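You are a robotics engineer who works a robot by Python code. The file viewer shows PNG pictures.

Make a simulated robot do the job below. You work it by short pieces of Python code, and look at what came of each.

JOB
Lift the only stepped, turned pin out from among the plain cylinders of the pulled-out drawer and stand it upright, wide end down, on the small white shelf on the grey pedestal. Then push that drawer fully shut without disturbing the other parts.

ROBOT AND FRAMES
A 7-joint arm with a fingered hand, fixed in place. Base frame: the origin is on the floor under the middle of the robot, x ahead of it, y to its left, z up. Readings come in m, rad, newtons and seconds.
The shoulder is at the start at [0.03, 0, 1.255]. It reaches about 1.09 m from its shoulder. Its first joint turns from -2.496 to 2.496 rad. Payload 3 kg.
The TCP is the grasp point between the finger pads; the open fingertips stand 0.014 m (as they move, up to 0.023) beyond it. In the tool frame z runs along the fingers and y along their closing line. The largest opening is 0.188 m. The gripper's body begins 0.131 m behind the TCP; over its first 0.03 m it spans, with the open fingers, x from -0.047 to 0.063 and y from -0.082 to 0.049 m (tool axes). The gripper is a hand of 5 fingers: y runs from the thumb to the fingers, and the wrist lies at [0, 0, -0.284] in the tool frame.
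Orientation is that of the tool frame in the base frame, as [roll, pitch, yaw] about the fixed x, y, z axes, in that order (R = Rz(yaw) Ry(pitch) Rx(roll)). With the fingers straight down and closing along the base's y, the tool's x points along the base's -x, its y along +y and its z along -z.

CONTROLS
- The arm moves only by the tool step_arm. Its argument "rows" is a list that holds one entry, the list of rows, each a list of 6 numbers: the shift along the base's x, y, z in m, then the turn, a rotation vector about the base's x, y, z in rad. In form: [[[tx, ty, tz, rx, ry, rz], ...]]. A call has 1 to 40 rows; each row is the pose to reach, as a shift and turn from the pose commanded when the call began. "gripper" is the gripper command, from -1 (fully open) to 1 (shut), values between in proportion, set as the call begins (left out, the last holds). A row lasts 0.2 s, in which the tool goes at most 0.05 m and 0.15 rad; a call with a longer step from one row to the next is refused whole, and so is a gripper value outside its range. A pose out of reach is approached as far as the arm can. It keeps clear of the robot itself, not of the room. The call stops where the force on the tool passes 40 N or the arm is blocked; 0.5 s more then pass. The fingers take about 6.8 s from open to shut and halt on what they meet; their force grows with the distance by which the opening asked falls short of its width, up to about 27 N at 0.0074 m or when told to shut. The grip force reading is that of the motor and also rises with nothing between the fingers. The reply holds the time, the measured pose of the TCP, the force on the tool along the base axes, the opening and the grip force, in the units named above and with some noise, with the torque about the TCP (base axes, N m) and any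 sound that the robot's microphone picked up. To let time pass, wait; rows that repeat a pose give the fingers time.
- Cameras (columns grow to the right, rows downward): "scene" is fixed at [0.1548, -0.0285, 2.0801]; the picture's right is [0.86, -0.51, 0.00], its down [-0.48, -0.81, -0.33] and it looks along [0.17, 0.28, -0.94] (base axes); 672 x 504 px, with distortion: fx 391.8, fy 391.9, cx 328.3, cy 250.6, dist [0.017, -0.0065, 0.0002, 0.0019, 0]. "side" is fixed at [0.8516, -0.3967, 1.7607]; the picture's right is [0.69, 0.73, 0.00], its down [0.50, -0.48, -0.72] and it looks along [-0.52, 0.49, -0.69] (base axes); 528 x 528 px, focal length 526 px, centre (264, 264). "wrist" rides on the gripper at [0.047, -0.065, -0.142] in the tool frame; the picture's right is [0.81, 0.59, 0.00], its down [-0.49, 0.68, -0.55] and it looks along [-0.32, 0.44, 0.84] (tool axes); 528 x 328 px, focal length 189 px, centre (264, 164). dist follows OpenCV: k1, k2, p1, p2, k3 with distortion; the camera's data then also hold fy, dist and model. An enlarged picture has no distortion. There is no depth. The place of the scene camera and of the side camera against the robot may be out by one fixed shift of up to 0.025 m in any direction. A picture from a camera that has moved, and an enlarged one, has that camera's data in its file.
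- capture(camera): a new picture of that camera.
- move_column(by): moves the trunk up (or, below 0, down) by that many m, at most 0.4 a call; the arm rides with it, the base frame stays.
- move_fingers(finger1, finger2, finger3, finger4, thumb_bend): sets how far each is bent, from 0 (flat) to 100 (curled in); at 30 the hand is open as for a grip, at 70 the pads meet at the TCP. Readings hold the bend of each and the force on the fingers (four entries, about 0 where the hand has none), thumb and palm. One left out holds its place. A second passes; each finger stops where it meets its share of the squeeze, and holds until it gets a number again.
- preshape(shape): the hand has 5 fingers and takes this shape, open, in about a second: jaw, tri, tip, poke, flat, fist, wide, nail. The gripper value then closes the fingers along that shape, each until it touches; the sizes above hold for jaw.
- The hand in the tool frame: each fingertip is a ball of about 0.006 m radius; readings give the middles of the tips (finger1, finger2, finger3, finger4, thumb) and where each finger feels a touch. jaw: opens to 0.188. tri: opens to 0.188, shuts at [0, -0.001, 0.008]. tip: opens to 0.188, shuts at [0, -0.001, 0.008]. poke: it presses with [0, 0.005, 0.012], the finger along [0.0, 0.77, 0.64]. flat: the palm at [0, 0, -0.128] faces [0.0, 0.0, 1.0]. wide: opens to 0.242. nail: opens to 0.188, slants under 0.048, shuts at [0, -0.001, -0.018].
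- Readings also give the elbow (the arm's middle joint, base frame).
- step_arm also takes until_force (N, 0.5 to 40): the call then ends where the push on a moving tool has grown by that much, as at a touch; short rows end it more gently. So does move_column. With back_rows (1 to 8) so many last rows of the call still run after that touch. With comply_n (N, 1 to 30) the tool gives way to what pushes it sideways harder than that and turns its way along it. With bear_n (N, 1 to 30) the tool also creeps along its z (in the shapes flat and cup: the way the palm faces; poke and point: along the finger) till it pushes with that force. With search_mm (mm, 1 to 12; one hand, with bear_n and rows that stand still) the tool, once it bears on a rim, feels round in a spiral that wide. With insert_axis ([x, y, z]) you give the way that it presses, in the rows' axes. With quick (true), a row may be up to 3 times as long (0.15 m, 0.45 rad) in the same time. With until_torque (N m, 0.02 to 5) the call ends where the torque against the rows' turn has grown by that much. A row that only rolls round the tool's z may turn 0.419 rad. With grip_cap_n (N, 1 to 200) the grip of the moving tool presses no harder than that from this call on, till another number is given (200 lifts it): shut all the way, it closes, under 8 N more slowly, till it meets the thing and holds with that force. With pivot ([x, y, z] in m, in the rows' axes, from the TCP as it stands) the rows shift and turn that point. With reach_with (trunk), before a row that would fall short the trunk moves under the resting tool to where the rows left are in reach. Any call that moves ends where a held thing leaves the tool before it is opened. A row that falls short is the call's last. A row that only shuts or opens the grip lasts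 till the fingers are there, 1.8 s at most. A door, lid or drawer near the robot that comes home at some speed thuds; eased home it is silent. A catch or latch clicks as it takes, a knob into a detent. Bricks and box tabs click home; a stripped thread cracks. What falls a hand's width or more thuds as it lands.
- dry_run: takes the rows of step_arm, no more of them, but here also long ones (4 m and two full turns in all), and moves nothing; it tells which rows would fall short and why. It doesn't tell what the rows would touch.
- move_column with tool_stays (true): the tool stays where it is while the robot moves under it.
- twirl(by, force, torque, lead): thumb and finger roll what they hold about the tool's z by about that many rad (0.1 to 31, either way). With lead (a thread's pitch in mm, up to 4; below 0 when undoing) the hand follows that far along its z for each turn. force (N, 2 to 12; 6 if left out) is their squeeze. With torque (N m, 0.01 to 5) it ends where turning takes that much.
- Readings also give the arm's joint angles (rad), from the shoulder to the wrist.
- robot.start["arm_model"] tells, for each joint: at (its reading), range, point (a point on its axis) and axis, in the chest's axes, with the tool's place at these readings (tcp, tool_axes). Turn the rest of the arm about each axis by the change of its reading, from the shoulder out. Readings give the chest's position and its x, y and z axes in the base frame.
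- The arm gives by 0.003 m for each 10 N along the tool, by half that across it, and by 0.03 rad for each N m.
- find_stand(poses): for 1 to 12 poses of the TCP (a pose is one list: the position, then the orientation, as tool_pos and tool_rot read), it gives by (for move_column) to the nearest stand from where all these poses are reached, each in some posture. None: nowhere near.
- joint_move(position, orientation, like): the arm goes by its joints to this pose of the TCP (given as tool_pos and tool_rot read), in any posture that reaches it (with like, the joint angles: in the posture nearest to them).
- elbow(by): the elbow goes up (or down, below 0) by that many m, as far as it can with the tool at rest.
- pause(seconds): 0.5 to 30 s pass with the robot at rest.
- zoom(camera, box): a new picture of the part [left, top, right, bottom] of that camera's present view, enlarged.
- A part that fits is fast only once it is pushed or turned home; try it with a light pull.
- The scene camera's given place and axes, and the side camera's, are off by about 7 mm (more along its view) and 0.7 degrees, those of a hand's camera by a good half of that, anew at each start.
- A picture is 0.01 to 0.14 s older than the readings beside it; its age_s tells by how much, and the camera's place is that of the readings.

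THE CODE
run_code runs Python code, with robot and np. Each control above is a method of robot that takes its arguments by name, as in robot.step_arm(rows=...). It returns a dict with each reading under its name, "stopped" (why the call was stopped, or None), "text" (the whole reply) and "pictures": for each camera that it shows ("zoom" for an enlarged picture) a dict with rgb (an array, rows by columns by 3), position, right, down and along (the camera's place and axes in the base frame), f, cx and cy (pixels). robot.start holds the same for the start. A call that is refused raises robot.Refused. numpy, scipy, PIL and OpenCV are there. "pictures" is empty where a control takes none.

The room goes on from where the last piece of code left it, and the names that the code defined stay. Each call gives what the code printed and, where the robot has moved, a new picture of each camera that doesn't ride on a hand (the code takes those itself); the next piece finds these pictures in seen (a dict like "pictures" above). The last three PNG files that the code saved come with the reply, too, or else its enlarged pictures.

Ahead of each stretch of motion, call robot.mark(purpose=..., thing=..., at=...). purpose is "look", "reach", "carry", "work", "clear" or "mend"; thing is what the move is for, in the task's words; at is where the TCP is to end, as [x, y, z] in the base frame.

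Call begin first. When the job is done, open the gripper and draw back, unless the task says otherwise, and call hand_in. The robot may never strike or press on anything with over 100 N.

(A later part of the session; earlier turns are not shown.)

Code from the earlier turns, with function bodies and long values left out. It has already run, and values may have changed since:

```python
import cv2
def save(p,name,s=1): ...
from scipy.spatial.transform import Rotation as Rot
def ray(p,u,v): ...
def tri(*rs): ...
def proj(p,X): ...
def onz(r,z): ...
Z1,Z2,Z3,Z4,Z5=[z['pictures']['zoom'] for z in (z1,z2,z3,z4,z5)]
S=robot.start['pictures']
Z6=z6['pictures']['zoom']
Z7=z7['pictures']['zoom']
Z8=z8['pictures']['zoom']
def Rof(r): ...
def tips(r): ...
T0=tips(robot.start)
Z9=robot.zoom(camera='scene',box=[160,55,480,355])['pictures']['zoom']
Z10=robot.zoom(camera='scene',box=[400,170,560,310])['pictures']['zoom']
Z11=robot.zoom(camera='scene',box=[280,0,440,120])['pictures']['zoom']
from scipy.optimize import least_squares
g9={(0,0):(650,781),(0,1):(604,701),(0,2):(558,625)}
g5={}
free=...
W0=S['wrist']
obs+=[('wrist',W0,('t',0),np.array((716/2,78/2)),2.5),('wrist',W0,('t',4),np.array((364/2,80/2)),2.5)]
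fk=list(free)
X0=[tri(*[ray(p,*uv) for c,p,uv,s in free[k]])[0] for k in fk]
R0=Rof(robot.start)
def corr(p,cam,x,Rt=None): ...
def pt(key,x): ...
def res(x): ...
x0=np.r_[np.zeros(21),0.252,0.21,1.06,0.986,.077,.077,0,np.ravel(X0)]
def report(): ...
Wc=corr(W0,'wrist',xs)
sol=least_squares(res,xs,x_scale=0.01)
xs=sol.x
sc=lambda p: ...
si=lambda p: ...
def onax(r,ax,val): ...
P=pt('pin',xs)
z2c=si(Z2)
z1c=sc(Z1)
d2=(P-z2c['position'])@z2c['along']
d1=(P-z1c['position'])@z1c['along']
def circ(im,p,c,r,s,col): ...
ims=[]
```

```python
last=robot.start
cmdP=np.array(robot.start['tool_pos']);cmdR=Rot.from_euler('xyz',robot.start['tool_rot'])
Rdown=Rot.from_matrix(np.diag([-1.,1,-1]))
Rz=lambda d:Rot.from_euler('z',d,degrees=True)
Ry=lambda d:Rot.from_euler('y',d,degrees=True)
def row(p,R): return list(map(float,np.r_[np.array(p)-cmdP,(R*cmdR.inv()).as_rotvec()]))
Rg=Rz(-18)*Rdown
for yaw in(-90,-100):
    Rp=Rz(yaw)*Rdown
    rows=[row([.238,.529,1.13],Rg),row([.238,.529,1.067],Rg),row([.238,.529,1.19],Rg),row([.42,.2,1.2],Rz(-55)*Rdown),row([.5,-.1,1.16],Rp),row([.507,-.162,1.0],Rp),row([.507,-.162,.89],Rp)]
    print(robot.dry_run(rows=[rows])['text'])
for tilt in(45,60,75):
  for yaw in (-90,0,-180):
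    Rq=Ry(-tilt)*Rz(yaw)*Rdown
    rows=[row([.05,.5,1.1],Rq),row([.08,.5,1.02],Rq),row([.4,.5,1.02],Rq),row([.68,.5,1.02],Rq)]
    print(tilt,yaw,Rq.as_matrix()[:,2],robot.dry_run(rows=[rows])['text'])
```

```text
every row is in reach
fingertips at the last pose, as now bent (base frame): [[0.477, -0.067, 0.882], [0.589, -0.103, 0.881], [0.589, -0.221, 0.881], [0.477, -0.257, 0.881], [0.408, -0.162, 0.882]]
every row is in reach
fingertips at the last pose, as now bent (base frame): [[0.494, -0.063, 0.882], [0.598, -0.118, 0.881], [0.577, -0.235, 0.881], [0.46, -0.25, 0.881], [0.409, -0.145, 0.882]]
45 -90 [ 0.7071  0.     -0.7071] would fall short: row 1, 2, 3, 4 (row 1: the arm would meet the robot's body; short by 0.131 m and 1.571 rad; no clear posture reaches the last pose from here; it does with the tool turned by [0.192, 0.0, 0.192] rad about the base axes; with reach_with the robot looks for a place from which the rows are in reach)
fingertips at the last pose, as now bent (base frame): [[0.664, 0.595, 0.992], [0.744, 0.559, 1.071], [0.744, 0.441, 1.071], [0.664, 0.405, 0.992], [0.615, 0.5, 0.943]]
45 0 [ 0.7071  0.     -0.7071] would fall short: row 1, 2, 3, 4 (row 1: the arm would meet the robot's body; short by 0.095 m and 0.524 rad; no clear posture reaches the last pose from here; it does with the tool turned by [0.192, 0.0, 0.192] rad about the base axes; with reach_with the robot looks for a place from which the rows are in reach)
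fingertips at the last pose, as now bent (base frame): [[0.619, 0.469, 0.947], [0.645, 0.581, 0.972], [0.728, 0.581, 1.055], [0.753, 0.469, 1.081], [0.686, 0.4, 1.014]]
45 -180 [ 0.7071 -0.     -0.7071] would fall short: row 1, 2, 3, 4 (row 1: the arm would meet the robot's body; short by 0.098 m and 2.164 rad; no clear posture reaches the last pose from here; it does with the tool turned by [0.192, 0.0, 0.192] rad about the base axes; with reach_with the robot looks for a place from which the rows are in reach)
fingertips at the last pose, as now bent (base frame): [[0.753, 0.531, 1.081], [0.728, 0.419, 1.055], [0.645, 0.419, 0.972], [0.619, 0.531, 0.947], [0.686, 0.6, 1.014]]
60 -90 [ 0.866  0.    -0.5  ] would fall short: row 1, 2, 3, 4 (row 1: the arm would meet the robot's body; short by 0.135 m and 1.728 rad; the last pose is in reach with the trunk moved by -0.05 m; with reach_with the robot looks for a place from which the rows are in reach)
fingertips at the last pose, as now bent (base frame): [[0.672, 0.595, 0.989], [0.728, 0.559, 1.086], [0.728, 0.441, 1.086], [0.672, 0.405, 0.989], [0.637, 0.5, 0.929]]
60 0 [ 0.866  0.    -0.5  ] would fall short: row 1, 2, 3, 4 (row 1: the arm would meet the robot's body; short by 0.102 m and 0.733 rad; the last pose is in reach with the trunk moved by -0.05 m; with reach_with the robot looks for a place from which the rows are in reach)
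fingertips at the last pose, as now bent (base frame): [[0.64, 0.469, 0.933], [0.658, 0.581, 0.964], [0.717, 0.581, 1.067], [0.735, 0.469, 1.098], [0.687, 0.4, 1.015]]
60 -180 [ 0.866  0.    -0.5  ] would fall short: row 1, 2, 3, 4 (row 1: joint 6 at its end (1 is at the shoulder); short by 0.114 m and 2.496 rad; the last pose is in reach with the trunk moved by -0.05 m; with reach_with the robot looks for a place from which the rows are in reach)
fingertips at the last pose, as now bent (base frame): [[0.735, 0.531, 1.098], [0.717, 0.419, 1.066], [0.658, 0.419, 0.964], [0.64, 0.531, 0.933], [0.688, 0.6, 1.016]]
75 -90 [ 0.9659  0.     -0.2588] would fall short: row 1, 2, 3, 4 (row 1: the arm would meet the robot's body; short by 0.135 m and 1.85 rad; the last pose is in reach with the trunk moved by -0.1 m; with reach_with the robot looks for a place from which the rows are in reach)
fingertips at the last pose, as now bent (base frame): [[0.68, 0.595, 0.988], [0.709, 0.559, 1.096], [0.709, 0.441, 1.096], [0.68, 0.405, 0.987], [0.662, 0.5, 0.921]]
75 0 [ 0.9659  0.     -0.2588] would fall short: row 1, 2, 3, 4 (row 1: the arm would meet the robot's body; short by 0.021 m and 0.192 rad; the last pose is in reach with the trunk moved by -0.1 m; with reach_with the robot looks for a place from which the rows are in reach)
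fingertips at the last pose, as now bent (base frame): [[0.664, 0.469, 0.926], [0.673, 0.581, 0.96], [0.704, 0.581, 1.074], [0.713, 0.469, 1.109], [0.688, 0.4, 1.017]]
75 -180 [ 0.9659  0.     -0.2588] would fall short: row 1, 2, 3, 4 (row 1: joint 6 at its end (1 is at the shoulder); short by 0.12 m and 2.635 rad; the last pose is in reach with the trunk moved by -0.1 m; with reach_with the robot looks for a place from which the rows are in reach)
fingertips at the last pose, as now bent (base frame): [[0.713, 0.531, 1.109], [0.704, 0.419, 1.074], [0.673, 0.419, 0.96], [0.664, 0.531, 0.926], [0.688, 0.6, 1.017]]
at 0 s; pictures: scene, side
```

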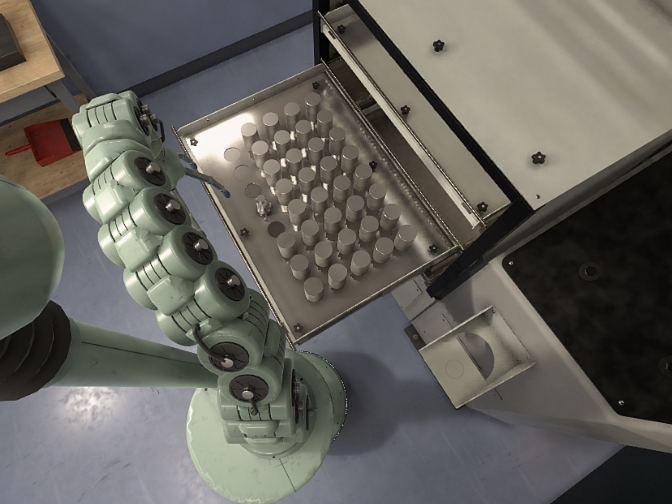

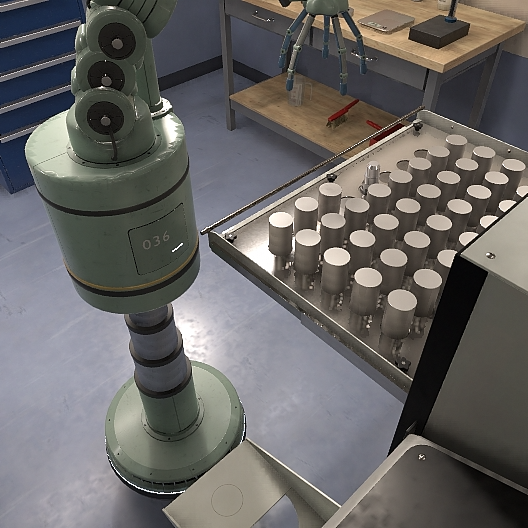

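```python
from scipy.spatial.transform import Slerp
def ease(n): 
    t=np.arange(1,n+1)/n; return t*t*(3-2*t)
def line(p,R,n):
    sl=Slerp([0,1],Rot.concatenate([cmdR,R]))
    return [(cmdP+(np.array(p)-cmdP)*s,sl(s)) for s in ease(n)]
def go(poses,**kw):
    global cmdP,cmdR,last
    r=robot.step_arm(rows=[[row(p,R) for p,R in poses]],**kw);last=r
    if r['stopped'] is None: cmdP=np.array(poses[-1][0],float);cmdR=poses[-1][1]
    else: cmdP=np.array(r['tool_pos']);cmdR=Rot.from_euler('xyz',r['tool_rot'])
    print(r['text']);return r
robot.mark(purpose='reach',thing='stepped pin',at=[0.238,0.529,1.067])
p0=cmdP.copy();p1=np.array([.238,.529,1.118]);c=np.array([.238,.529,1.21])
sl=Slerp([0,1],Rot.concatenate([cmdR,Rg]))
poses=[((1-s)**2*p0+2*s*(1-s)*c+s*s*p1,sl(s)) for s in ease(21)]
r1=go(poses,gripper=0.38)
W1=robot.capture(camera='wrist')['pictures']['wrist'];W1['Rt']=Rof(r1)
A1=robot.zoom(camera='side',box=[325,105,435,215])['pictures']['zoom']
B1=robot.zoom(camera='scene',box=[205,150,325,240])['pictures']['zoom']
save(W1,'a.png',2);save(A1,'b.png',2);save(B1,'c.png',1.5)
for t in tips(r1): print(t,2*proj(si(A1),t),1.5*proj(sc(B1),t),2*proj(corr(W1,'wrist',xs),t))
print(2*proj(corr(W1,'wrist',xs),P))
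```

```text
clock: 4.5
tool_pos: [0.2374, 0.5279, 1.118]
tool_rot: [3.141, 0.0, 2.826]
ft_force: [0.5, -0.2, -0.6]
torque: [-0.01, -0.02, 0.0]
grip_width: 0.0572
gripper_force: 0.1
shape: jaw
bend: [58.0, 58.0, 58.0, 58.0, 58.0]
finger forces: [0.1, 0.1, 0.0, 0.0, 0.0, 0.0]
fingertips: [[0.0336, -0.0107, 0.008], [0.0209, 0.0286, 0.0078], [-0.0203, 0.0283, 0.0084], [-0.0338, -0.0107, 0.0091], [-0.0009, -0.0361, 0.0075]]
joint angles: [-0.836, 0.349, -0.271, 0.202, 0.276, 0.41, -0.035]
elbow: [0.1751, 0.3602, 1.5394]
joints allow a turn about the tool's z of: [2.967, -3.142]
trunk travel left (down, up): [-0.364, 0.126]
chest position: [-0.0001, -0.0005, 1.3413]
chest axes: [[1.0, 0.0, 0.0001], [0.0, 1.0, 0.0001], [-0.0001, -0.0001, 1.0]]
[0.2021 0.5282 1.11  ] [370.858  371.6027] [353.8836 406.6757] [586.9891 229.8794]
[0.2264 0.5616 1.1102] [538.2385 358.2823] [373.5828 295.1097] [607.1134 311.1131]
[0.2655 0.5485 1.1096] [636.1059 443.9442] [496.556  273.3111] [535.8292 350.8951]
[0.2662 0.5072 1.1089] [529.205  514.5833] [556.9904 368.8744] [465.4577 310.2575]
[0.2271 0.4933 1.1105] [359.5363 465.1096] [470.3489 453.99  ] [484.1759 229.6351]
[536.06   260.7027]
at 4 s; pictures: scene, side, a.png, b.png, c.png
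```

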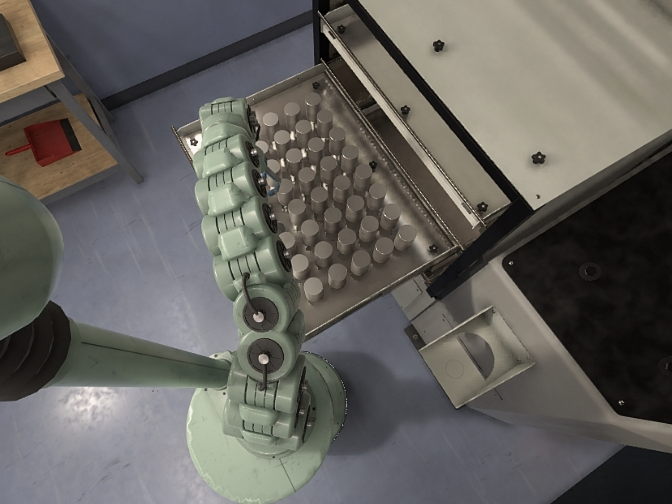

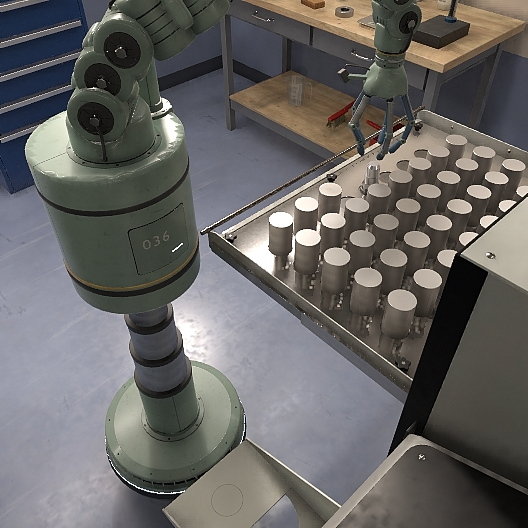

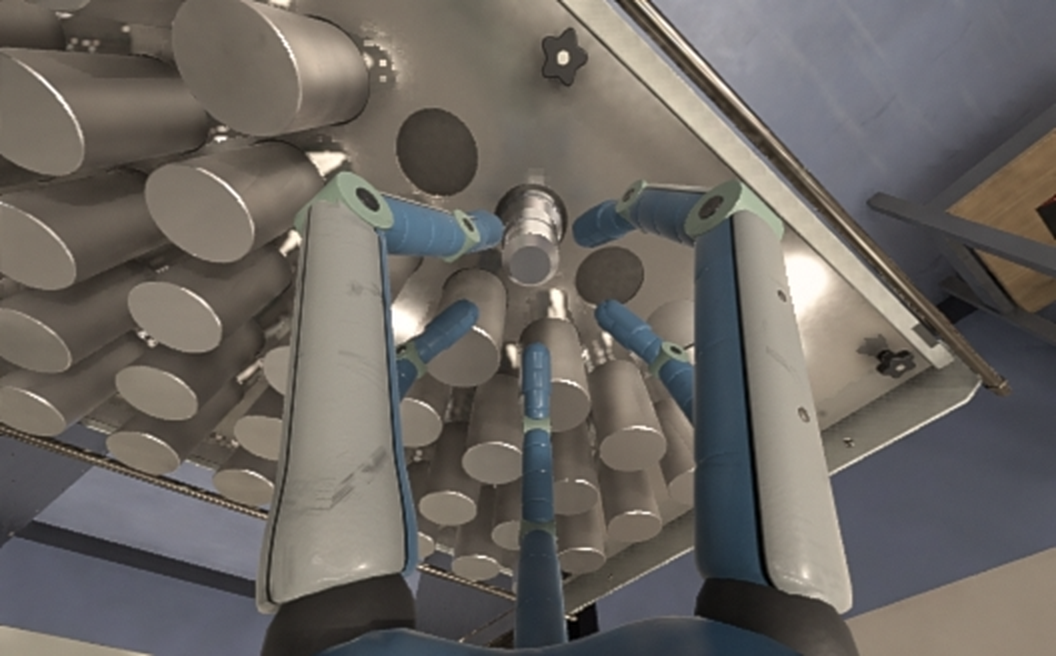

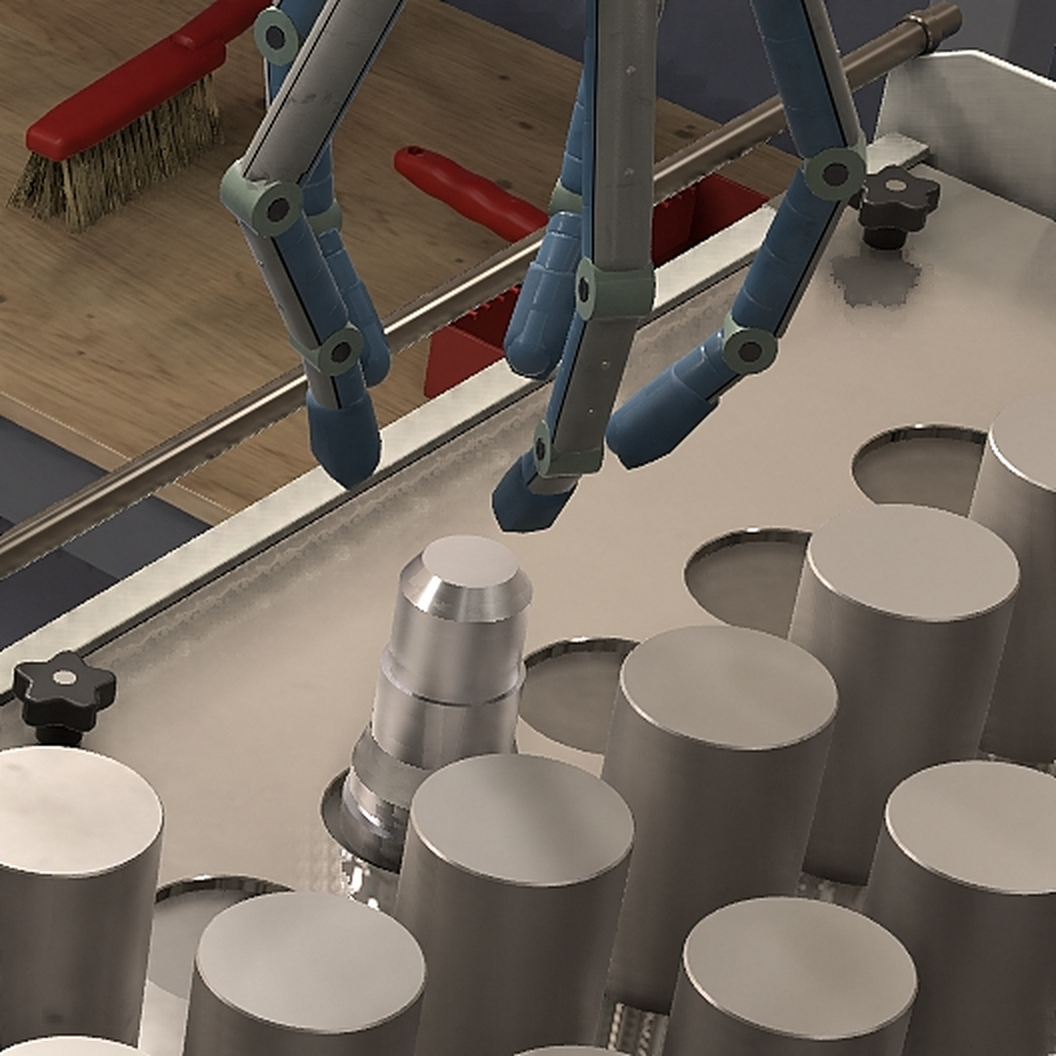

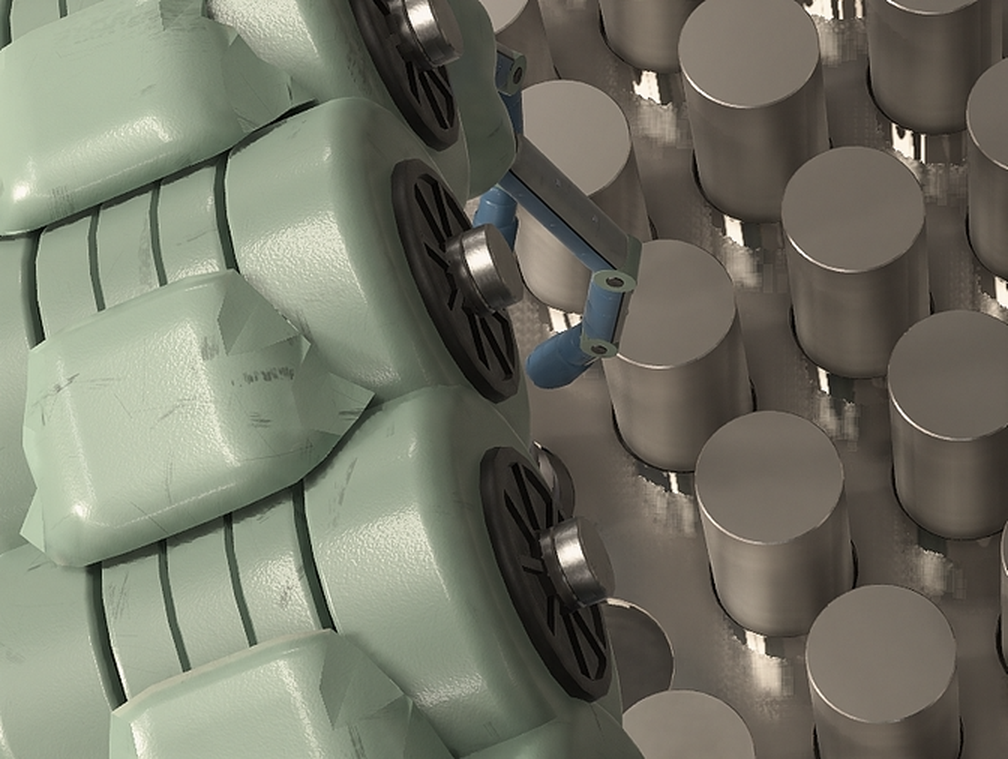

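```python
T1=tips(r1)
K=lambda t:('k',)+tuple(t)
for n,uv in {1:(531,352),2:(634,440),3:(522,506),4:(350,460)}.items(): obs.append(('side',A1,K(T1[n]),np.array(uv)/2,2.5))
obs.append(('scene',B1,K(T1[3]),np.array((549,368))/1.5,3))
for n,uv in {0:(588,232),1:(608,313),2:(537,353),3:(465,313),4:(486,230)}.items(): obs.append(('wrist',W1,K(T1[n]),np.array(uv)/2,1.5))
for k,uv in {'pin':(531,264),'kFM':(563,58),'kFL':(899,366),('h',0,3):(437,152),('h',0,5):(610,277),('g',1,2):(199,213),('g',2,2):(174,316),('g',3,2):(156,392),('g',4,2):(143,451),('g',2,5):(493,463),('g',2,7):(635,526),('g',1,6):(632,447),('g',3,5):(447,507)}.items():
    print(k,uv,2*proj(corr(W1,'wrist',xs),pt(k,xs)))
    obs.append(('wrist',W1,k,np.array(uv)/2,0.8))
sol=least_squares(res,xs,x_scale=0.01,loss='soft_l1');xs=sol.x;report()
```

```text
pin (531, 264) [536.06   260.7027]
kFM (563, 58) [567.2482  50.6315]
kFL (899, 366) [901.0783 362.7605]
('h', 0, 3) (437, 152) [437.6813 148.8014]
('h', 0, 5) (610, 277) [611.9677 275.2754]
('g', 1, 2) (199, 213) [201.5494 208.6429]
('g', 2, 2) (174, 316) [175.8053 313.3484]
('g', 3, 2) (156, 392) [156.8331 390.5109]
('g', 4, 2) (143, 451) [142.2716 449.7352]
('g', 2, 5) (493, 463) [496.6891 459.1744]
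('g', 2, 7) (635, 526) [635.4082 522.2154]
('g', 1, 6) (632, 447) [635.0407 445.0156]
('g', 3, 5) (447, 507) [448.988  504.3853]
rms 0.5703883548024988
[[-0.0026 -0.0016  0.0058]
 [-0.0034 -0.0135 -0.0027]
 [ 0.0006  0.0046 -0.0037]
 [-0.0069  0.004   0.006 ]
 [ 0.0003 -0.0025 -0.0064]
 [ 0.0004 -0.0102  0.0027]
 [-0.0193  0.0219  0.005 ]]
[ 0.2403  0.2238  1.0748  0.9993  0.0758  0.0756 -0.0002] [0.001  0.001  0.0009 0.0014 0.0003 0.0002 0.0029]
kFL [0.154  0.8447 1.0156] [0.0012 0.0025 0.0022]
kFM [0.154  0.4853 1.0161] [0.0007 0.0008 0.0012]
kFR [0.1526 0.1588 1.0147] [0.0016 0.0016 0.0022]
kBR [0.6068 0.1583 1.0156] [0.0018 0.0018 0.002 ]
pin [0.2406 0.5276 1.0731] [0.0007 0.0009 0.0011]
circ [ 0.5117 -0.1678  0.8258] [0.0022 0.0023 0.0028]
c1 [ 0.4479 -0.0665  0.8276] [0.0022 0.0022 0.0037]
c2 [ 0.4475 -0.2594  0.8272] [0.0026 0.0026 0.0037]
barL [0.119  0.921  1.0268] [0.0021 0.0051 0.0049]
barR [0.1174 0.1099 1.0309] [0.0032 0.0028 0.0044]
topscrew [0.6967 0.0864 1.375 ] [0.0023 0.0024 0.002 ]
pedscrew [0.7349 0.0074 1.0774] [0.0024 0.0025 0.0028]
wrist ('g', 1, 5) [-2.6361 -0.0322]
wrist kFL [0.5566 2.2316]
at 4 s; pictures: none, as the robot has not moved
```

```python
P=pt('pin',xs).copy()
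G=np.array([.2406,.528,1.061])
robot.mark(purpose='reach',thing='stepped pin',at=G.tolist())
r=go(line(G,Rg,8))
if r['stopped'] is None and max(r['finger forces'])<1:
    r2=go([(G,Rg)]*6,gripper=1)
W2=robot.capture(camera='wrist')['pictures']['wrist']
A2=robot.zoom(camera='side',box=[325,105,435,215])['pictures']['zoom']
save(W2,'a.png',2);save(A2,'b.png',2)
```

```text
clock: 6.4
tool_pos: [0.2413, 0.5276, 1.0614]
tool_rot: [3.141, 0.0, 2.826]
ft_force: [0.2, -0.8, -0.3]
torque: [0.03, 0.0, 0.01]
grip_width: 0.0572
gripper_force: 0.0
shape: jaw
bend: [58.0, 58.0, 58.0, 58.0, 58.0]
finger forces: [0.0, 0.0, 0.0, 0.1, 0.0, 0.0]
fingertips: [[0.0336, -0.0107, 0.008], [0.0209, 0.0286, 0.0078], [-0.0203, 0.0283, 0.0084], [-0.0338, -0.0107, 0.0091], [-0.0009, -0.0361, 0.0075]]
joint angles: [-0.819, 0.386, -0.283, 0.204, 0.241, 0.372, -0.017]
elbow: [0.1871, 0.3677, 1.4977]
joints allow a turn about the tool's z of: [2.967, -3.142]
trunk travel left (down, up): [-0.364, 0.126]
chest position: [0.0001, -0.0003, 1.3412]
chest axes: [[1.0, 0.0, 0.0], [0.0, 1.0, -0.0001], [0.0, 0.0001, 1.0]]
clock: 9.4
tool_pos: [0.2412, 0.5271, 1.0612]
tool_rot: [-3.14, 0.0, 2.826]
ft_force: [-0.4, -0.2, 0.0]
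mean force: [0.06, -0.35, 0.56]
torque: [0.01, 0.02, 0.02]
grip_width: 0.0283
gripper_force: 18.7
shape: jaw
bend: [65.0, 64.0, 64.0, 64.0, 64.0]
finger forces: [17.3, 18.6, 17.1, 16.4, 19.3, 0.1]
fingertips: [[0.018, -0.0059, 0.0066], [0.012, 0.0173, 0.007], [-0.0118, 0.017, 0.0079], [-0.019, -0.0065, 0.0075], [0.0001, -0.0192, 0.0068]]
touch: [[0.0142, -0.0053, 0.0074], [0.0099, 0.0141, 0.0079], [-0.0094, 0.0149, 0.0065], [-0.0162, -0.0055, 0.0075], [-0.0008, -0.016, 0.0069]]
joint angles: [-0.819, 0.386, -0.283, 0.206, 0.241, 0.372, -0.017]
elbow: [0.1871, 0.3677, 1.4977]
joints allow a turn about the tool's z of: [2.967, -3.142]
trunk travel left (down, up): [-0.364, 0.126]
chest position: [0.0001, -0.0005, 1.3413]
chest axes: [[1.0, 0.0, 0.0], [0.0, 1.0, 0.0001], [0.0, -0.0001, 1.0]]
at 9 s; pictures: scene, side, a.png, b.png
```

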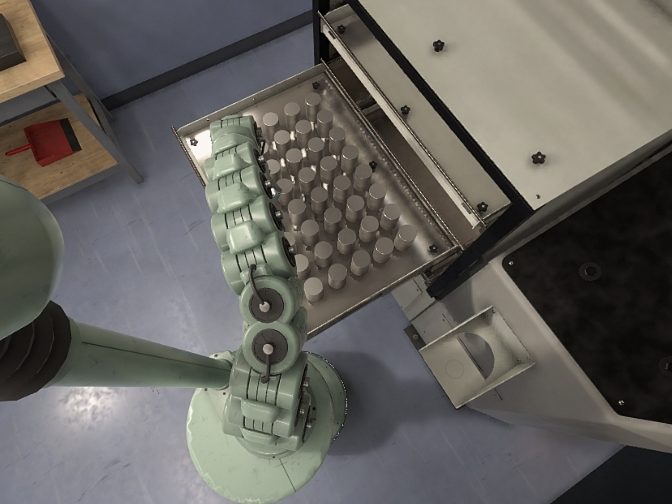

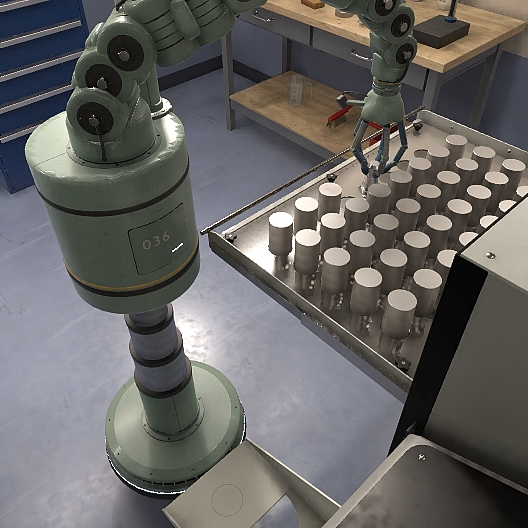

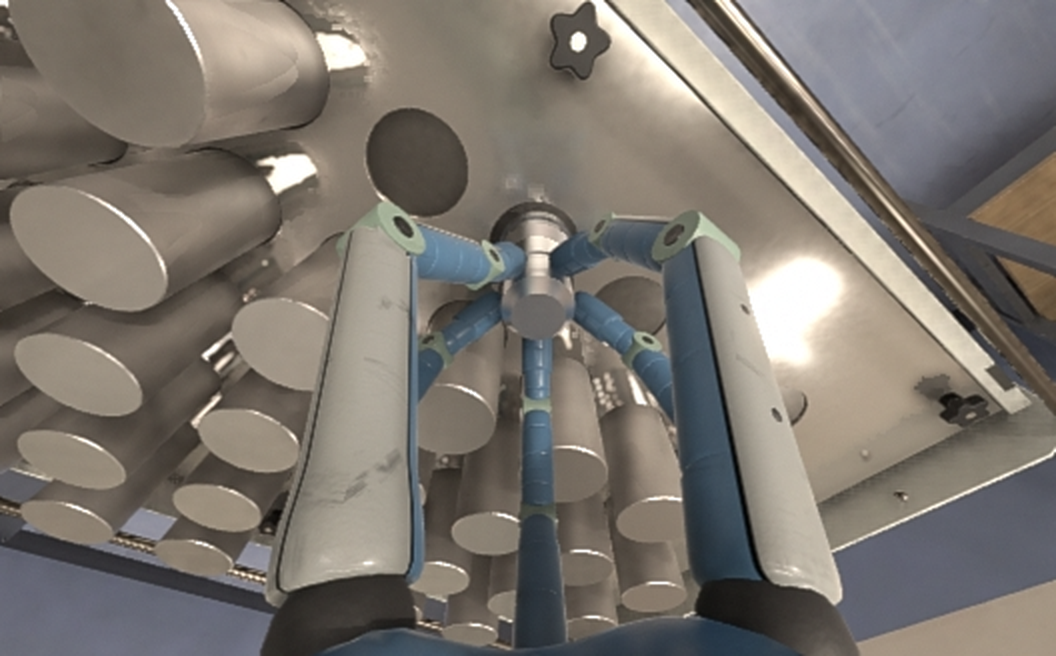

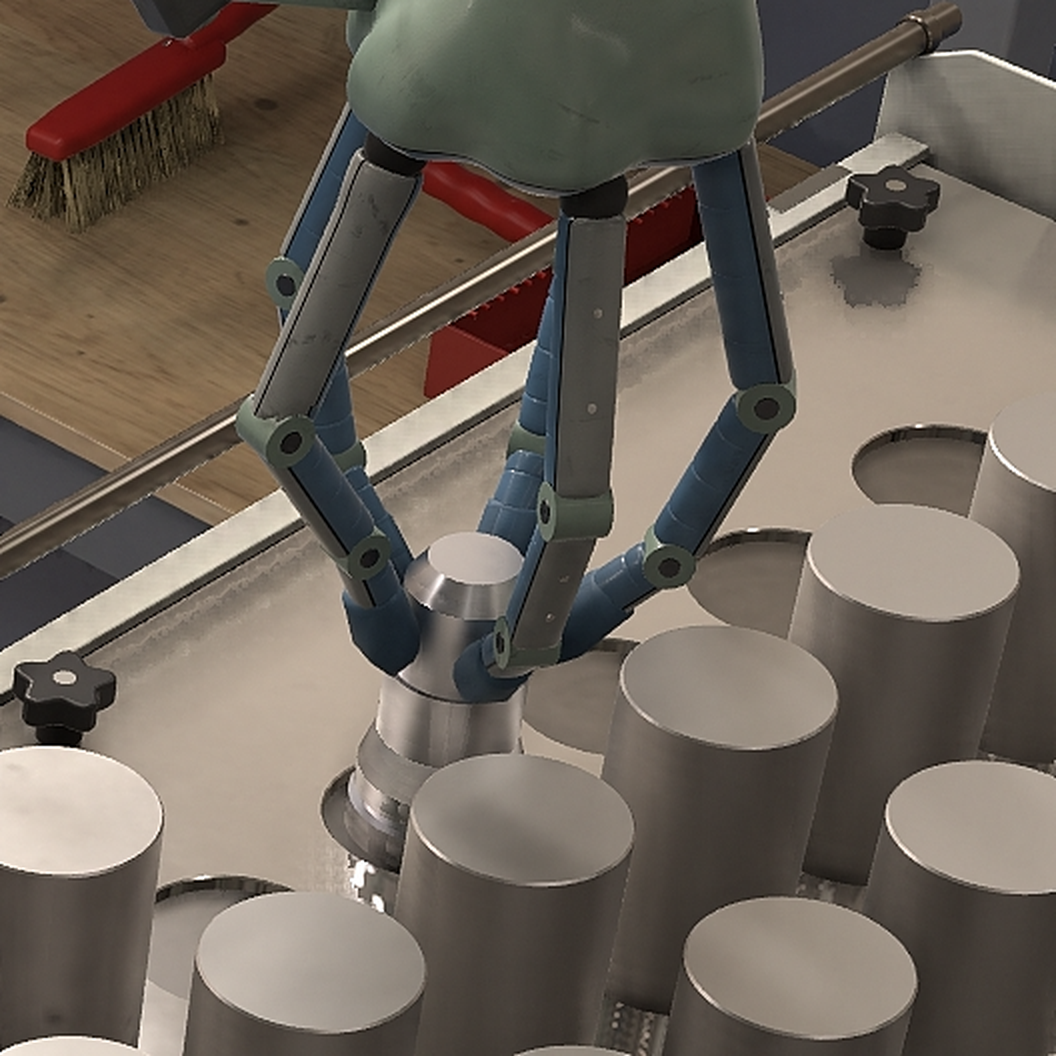

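```python
C=pt('circ',xs).copy()
robot.mark(purpose='carry',thing='stepped pin',at=[float(C[0]),float(C[1]),0.892])
r3=go(line([G[0],G[1],1.18],Rg,10))
W3=robot.capture(camera='wrist')['pictures']['wrist']
A3=robot.zoom(camera='side',box=[325,85,435,195])['pictures']['zoom']
save(W3,'a.png',2);save(A3,'b.png',2)
```

```text
clock: 11.9
tool_pos: [0.2419, 0.5278, 1.178]
tool_rot: [-3.14, 0.0, 2.826]
ft_force: [0.4, 0.5, -1.7]
torque: [0.01, -0.02, 0.03]
grip_width: 0.0287
gripper_force: 27.1
shape: jaw
bend: [65.0, 64.0, 64.0, 64.0, 64.0]
finger forces: [23.7, 26.3, 24.0, 23.0, 27.7, 0.0]
fingertips: [[0.018, -0.0059, 0.0066], [0.0122, 0.0154, 0.0072], [-0.0118, 0.017, 0.0079], [-0.019, -0.0065, 0.0075], [0.0003, -0.0183, 0.0064]]
touch: [[0.0147, -0.0044, 0.0069], [0.0112, 0.0142, 0.0071], [-0.0096, 0.0148, 0.0071], [-0.0154, -0.0046, 0.0065], [-0.0006, -0.015, 0.007]]
joint angles: [-0.824, 0.325, -0.262, 0.178, 0.288, 0.468, -0.038]
elbow: [0.1752, 0.3474, 1.5751]
joints allow a turn about the tool's z of: [2.967, -3.142]
trunk travel left (down, up): [-0.364, 0.126]
chest position: [0.0002, -0.0002, 1.3412]
chest axes: [[1.0, 0.0, -0.0001], [0.0, 1.0, -0.0001], [0.0001, 0.0001, 1.0]]
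at 12 s; pictures: scene, side, a.png, b.png
```

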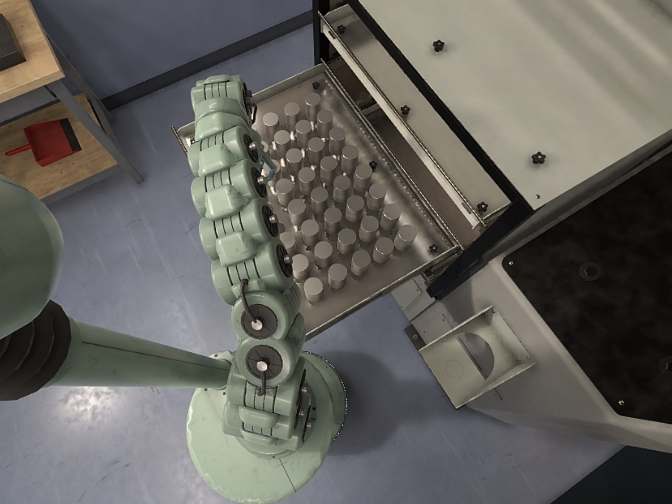

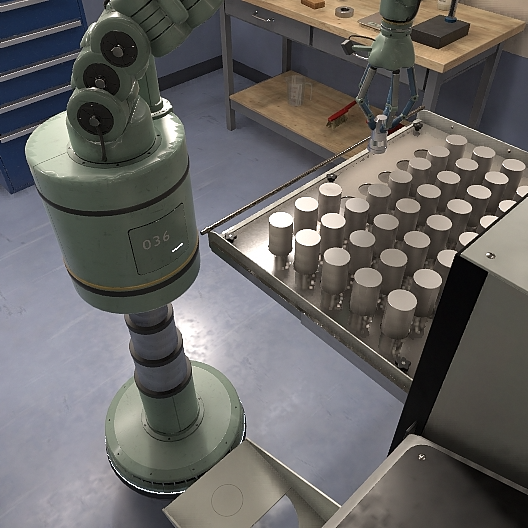

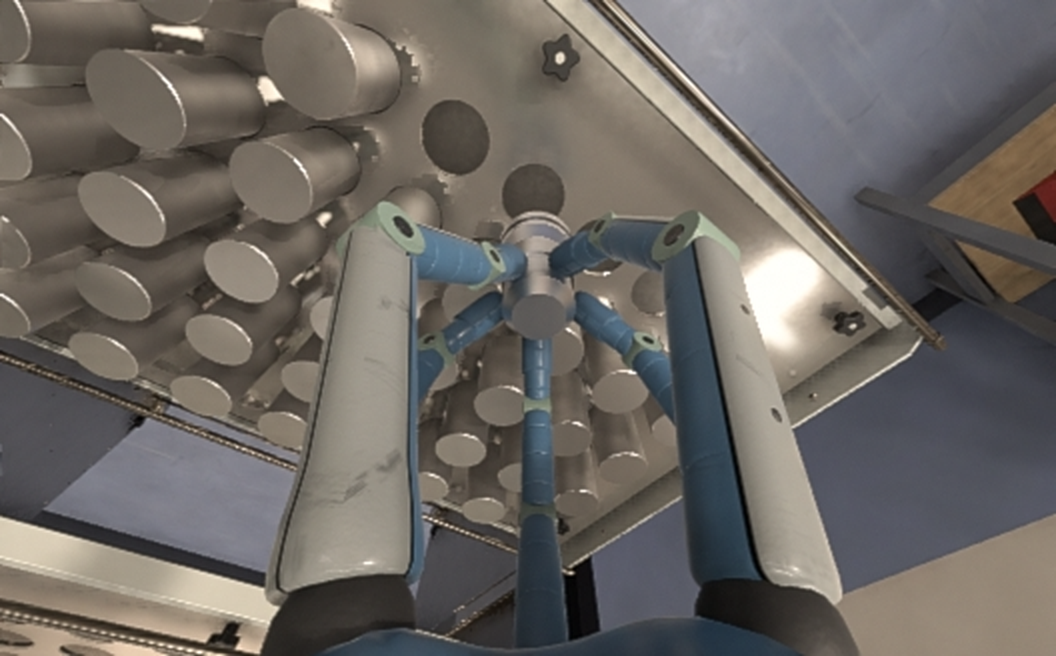

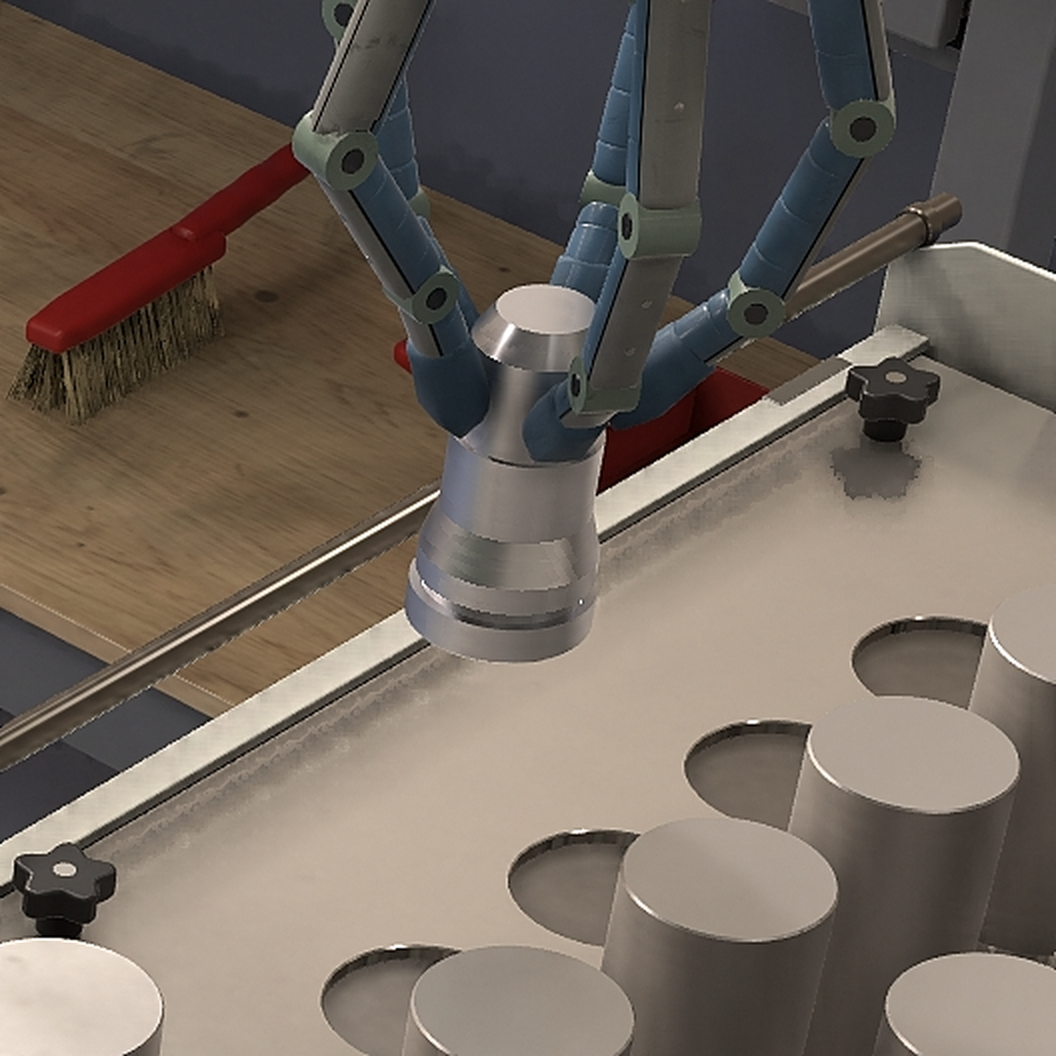

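```python
from scipy.interpolate import BSpline
def spline(ctrl,n,k=None):
    ctrl=np.array(ctrl,float);m=len(ctrl);k=k or min(3,m-1)
    t=np.r_[[0]*k,np.linspace(0,1,m-k+1),[1]*k]
    b=BSpline(t,ctrl,k);u=np.linspace(0,1,1000);q=b(u)
    L=np.r_[0,np.cumsum(np.linalg.norm(np.diff(q[:,:3],axis=0),axis=1))]
    return b(np.interp(ease(n)*L[-1],L,u))
q=spline([[*cmdP,-18],[.37,.36,1.185,-40],[.47,.12,1.185,-70],[.505,-.10,1.17,-95],[C[0],C[1],1.06,-102],[C[0],C[1],.93,-102]],32)
print(q[::2], np.linalg.norm(np.diff(q[:,:3],axis=0),axis=1).max())
poses=[(a[:3],Rz(a[3])*Rdown) for a in q]
d=robot.dry_run(rows=[[row(*p) for p in poses]]);print(d['text'])
if d['text'].startswith('every row'):
    r4=go(poses)
    W4=robot.capture(camera='wrist')['pictures']['wrist'];W4['Rt']=Rof(r4)
    A4=robot.zoom(camera='side',box=[160,378,310,528])['pictures']['zoom']
    B4=robot.zoom(camera='scene',box=[385,280,565,415])['pictures']['zoom']
    save(W4,'a.png',2);save(A4,'b.png',2);save(B4,'c.png',1.5)
    for k in('circ','c1','c2'):print(k,2*proj(corr(W4,'wrist',xs),pt(k,xs)))
```

```text
[[   0.2422    0.5259    1.1801  -18.274 ]
 [   0.2544    0.5099    1.1805  -20.3671]
 [   0.2767    0.4796    1.1813  -24.3175]
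 [   0.3067    0.4366    1.1823  -29.8989]
 [   0.3415    0.3822    1.1833  -36.8954]
 [   0.378     0.3178    1.184   -45.0846]
 [   0.413     0.245     1.1841  -54.2102]
 [   0.4434    0.1659    1.183   -63.9364]
 [   0.4684    0.0835    1.1803  -73.8216]
 [   0.4874    0.0013    1.1718  -83.3979]
 [   0.5      -0.0745    1.1481  -91.9458]
 [   0.5074   -0.1298    1.1006  -97.9783]
 [   0.5104   -0.1557    1.0419 -100.738 ]
 [   0.5114   -0.1649    0.9903 -101.6992]
 [   0.5117   -0.1674    0.9527 -101.9619]
 [   0.5117   -0.1678    0.9326 -101.9995]] 0.043080243838099844
every row is in reach
fingertips at the last pose, as now bent (base frame): [[0.51, -0.149, 0.922], [0.53, -0.16, 0.922], [0.526, -0.183, 0.922], [0.502, -0.185, 0.922], [0.495, -0.164, 0.922]]
clock: 18.9
tool_pos: [0.5124, -0.1683, 0.9281]
tool_rot: [-3.138, -0.003, 1.358]
ft_force: [0.1, -0.4, -2.3]
torque: [-0.02, -0.02, 0.01]
grip_width: 0.0287
gripper_force: 27.4
shape: jaw
bend: [65.0, 64.0, 64.0, 64.0, 64.0]
finger forces: [23.7, 26.4, 25.3, 21.1, 27.7, 0.1]
fingertips: [[0.018, -0.0059, 0.0066], [0.0122, 0.0154, 0.0072], [-0.0118, 0.017, 0.0079], [-0.019, -0.0065, 0.0075], [0.0003, -0.0183, 0.0064]]
touch: [[0.0145, -0.0045, 0.0071], [0.0095, 0.0142, 0.0064], [-0.0102, 0.0146, 0.0074], [-0.0153, -0.0055, 0.0067], [-0.0003, -0.0147, 0.0074]]
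joint angles: [0.279, 0.429, 0.051, 0.314, -0.049, 0.199, -0.124]
elbow: [0.4196, -0.1331, 1.424]
joints allow a turn about the tool's z of: [3.142, -2.793]
trunk travel left (down, up): [-0.364, 0.126]
chest position: [0.0002, -0.0005, 1.3413]
chest axes: [[1.0, 0.0, -0.0001], [0.0, 1.0, 0.0001], [0.0001, -0.0001, 1.0]]
circ [532.3441 226.7646]
c1 [573.3244  -6.4924]
c2 [378.08  262.991]
at 19 s; pictures: scene, side, a.png, b.png, c.png
```

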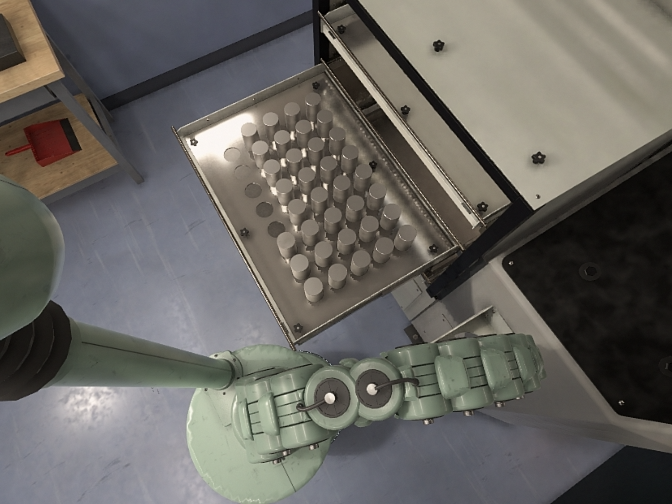

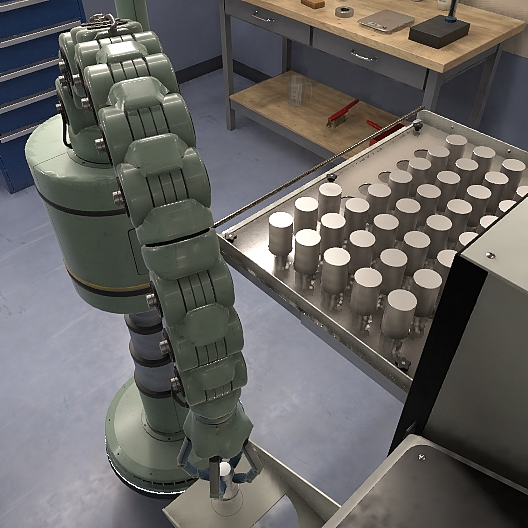

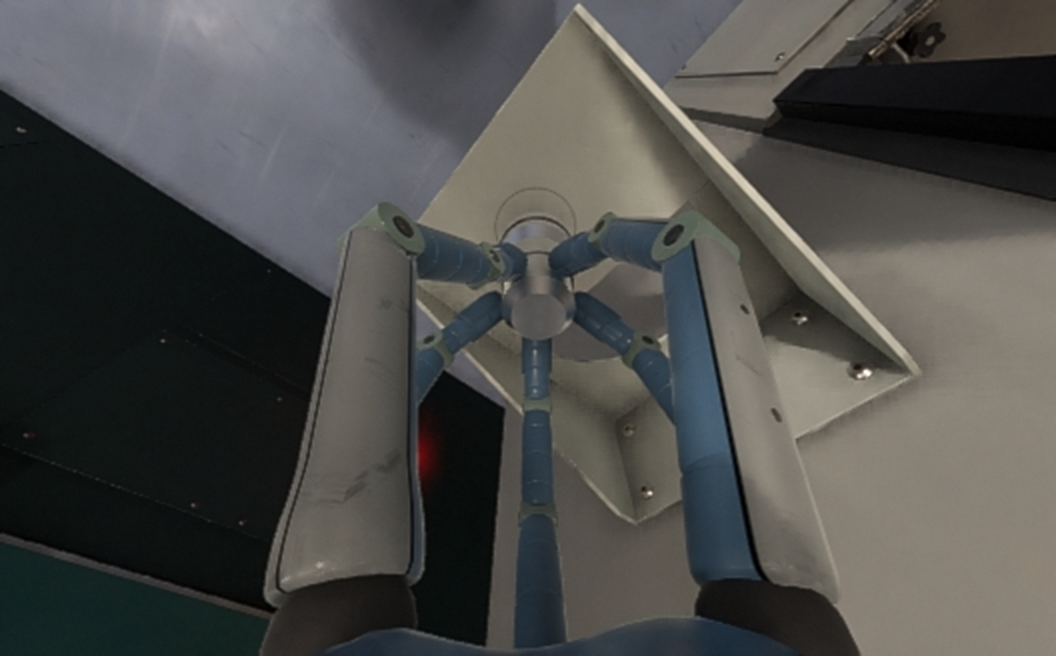

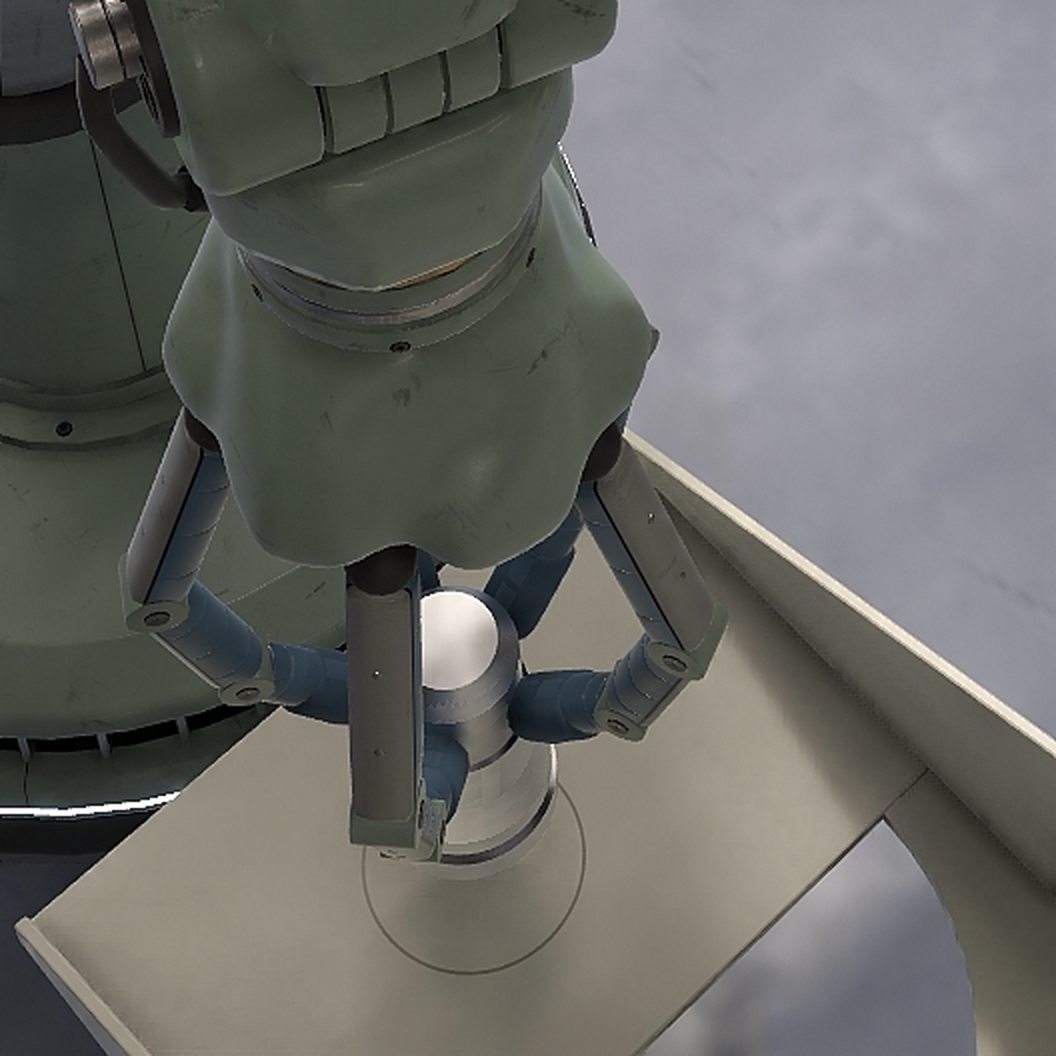

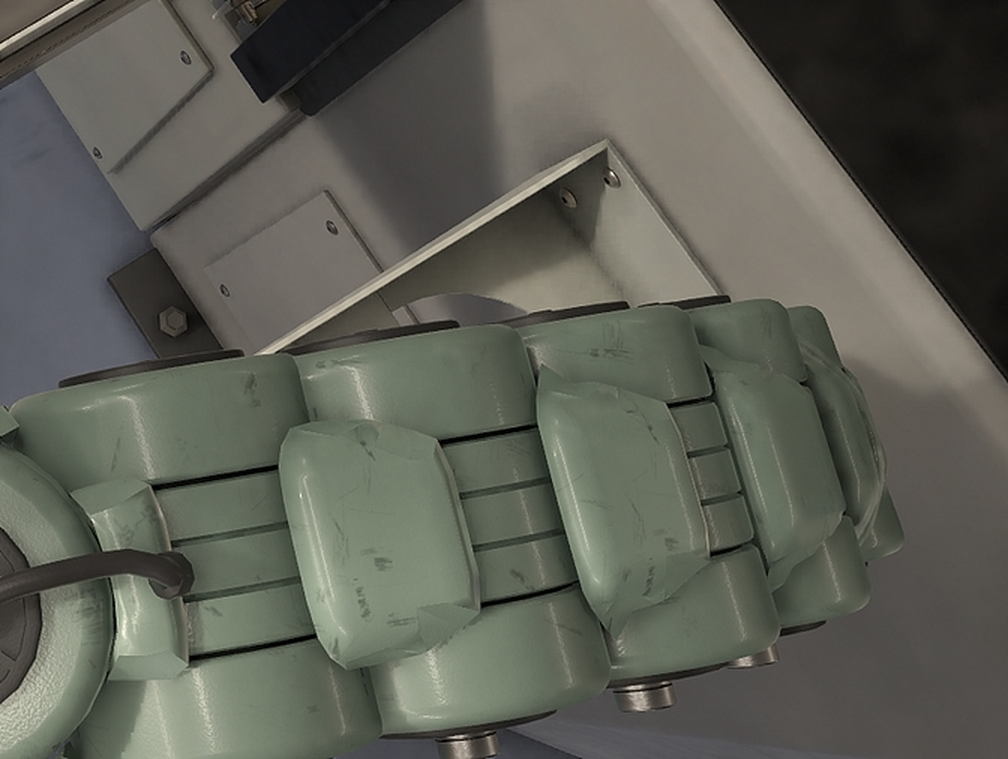

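```python
Rp=cmdR
Q=np.array([C[0]+.001,C[1]+.0015])
zs=list(np.arange(.925,.899,-.005))+list(np.arange(.8975,.874,-.002))
poses=[(np.r_[cmdP[:2]+(Q-cmdP[:2])*min(1,(i+1)/4),z],Rp) for i,z in enumerate(zs)]
r5=go(poses,until_force=2.5)
W5=robot.capture(camera='wrist')['pictures']['wrist']
A5=robot.zoom(camera='side',box=[160,378,310,528])['pictures']['zoom']
save(W5,'a.png',2);save(A5,'b.png',2)
```

```text
clock: 21.8
tool_pos: [0.514, -0.1672, 0.8914]
tool_rot: [-3.139, -0.003, 1.358]
ft_force: [0.1, 0.8, -2.4]
torque: [0.01, 0.0, 0.02]
grip_width: 0.03
gripper_force: 26.6
shape: jaw
bend: [65.0, 64.0, 64.0, 64.0, 64.0]
finger forces: [23.9, 26.5, 25.4, 20.5, 27.6, 0.0]
fingertips: [[0.018, -0.0059, 0.0066], [0.0122, 0.0154, 0.0072], [-0.0118, 0.017, 0.0079], [-0.019, -0.0065, 0.0075], [-0.0003, -0.0183, 0.0056]]
touch: [[0.0148, -0.0049, 0.0072], [0.0105, 0.0144, 0.0064], [-0.0103, 0.0152, 0.0069], [-0.0161, -0.0055, 0.0087], [-0.0002, -0.0161, 0.0057]]
joint angles: [0.269, 0.468, 0.054, 0.293, -0.031, 0.188, -0.134]
elbow: [0.4229, -0.135, 1.3898]
joints allow a turn about the tool's z of: [3.491, -3.142]
trunk travel left (down, up): [-0.364, 0.126]
chest position: [0.0002, -0.0004, 1.3412]
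chest axes: [[1.0, 0.0, 0.0], [0.0, 1.0, 0.0], [0.0, 0.0, 1.0]]
stopped in row 12: the force on the tool changed by as much as was asked; the commanded pose now lies on the row's line, as far along as the tool got
at 22 s; pictures: scene, side, a.png, b.png
```

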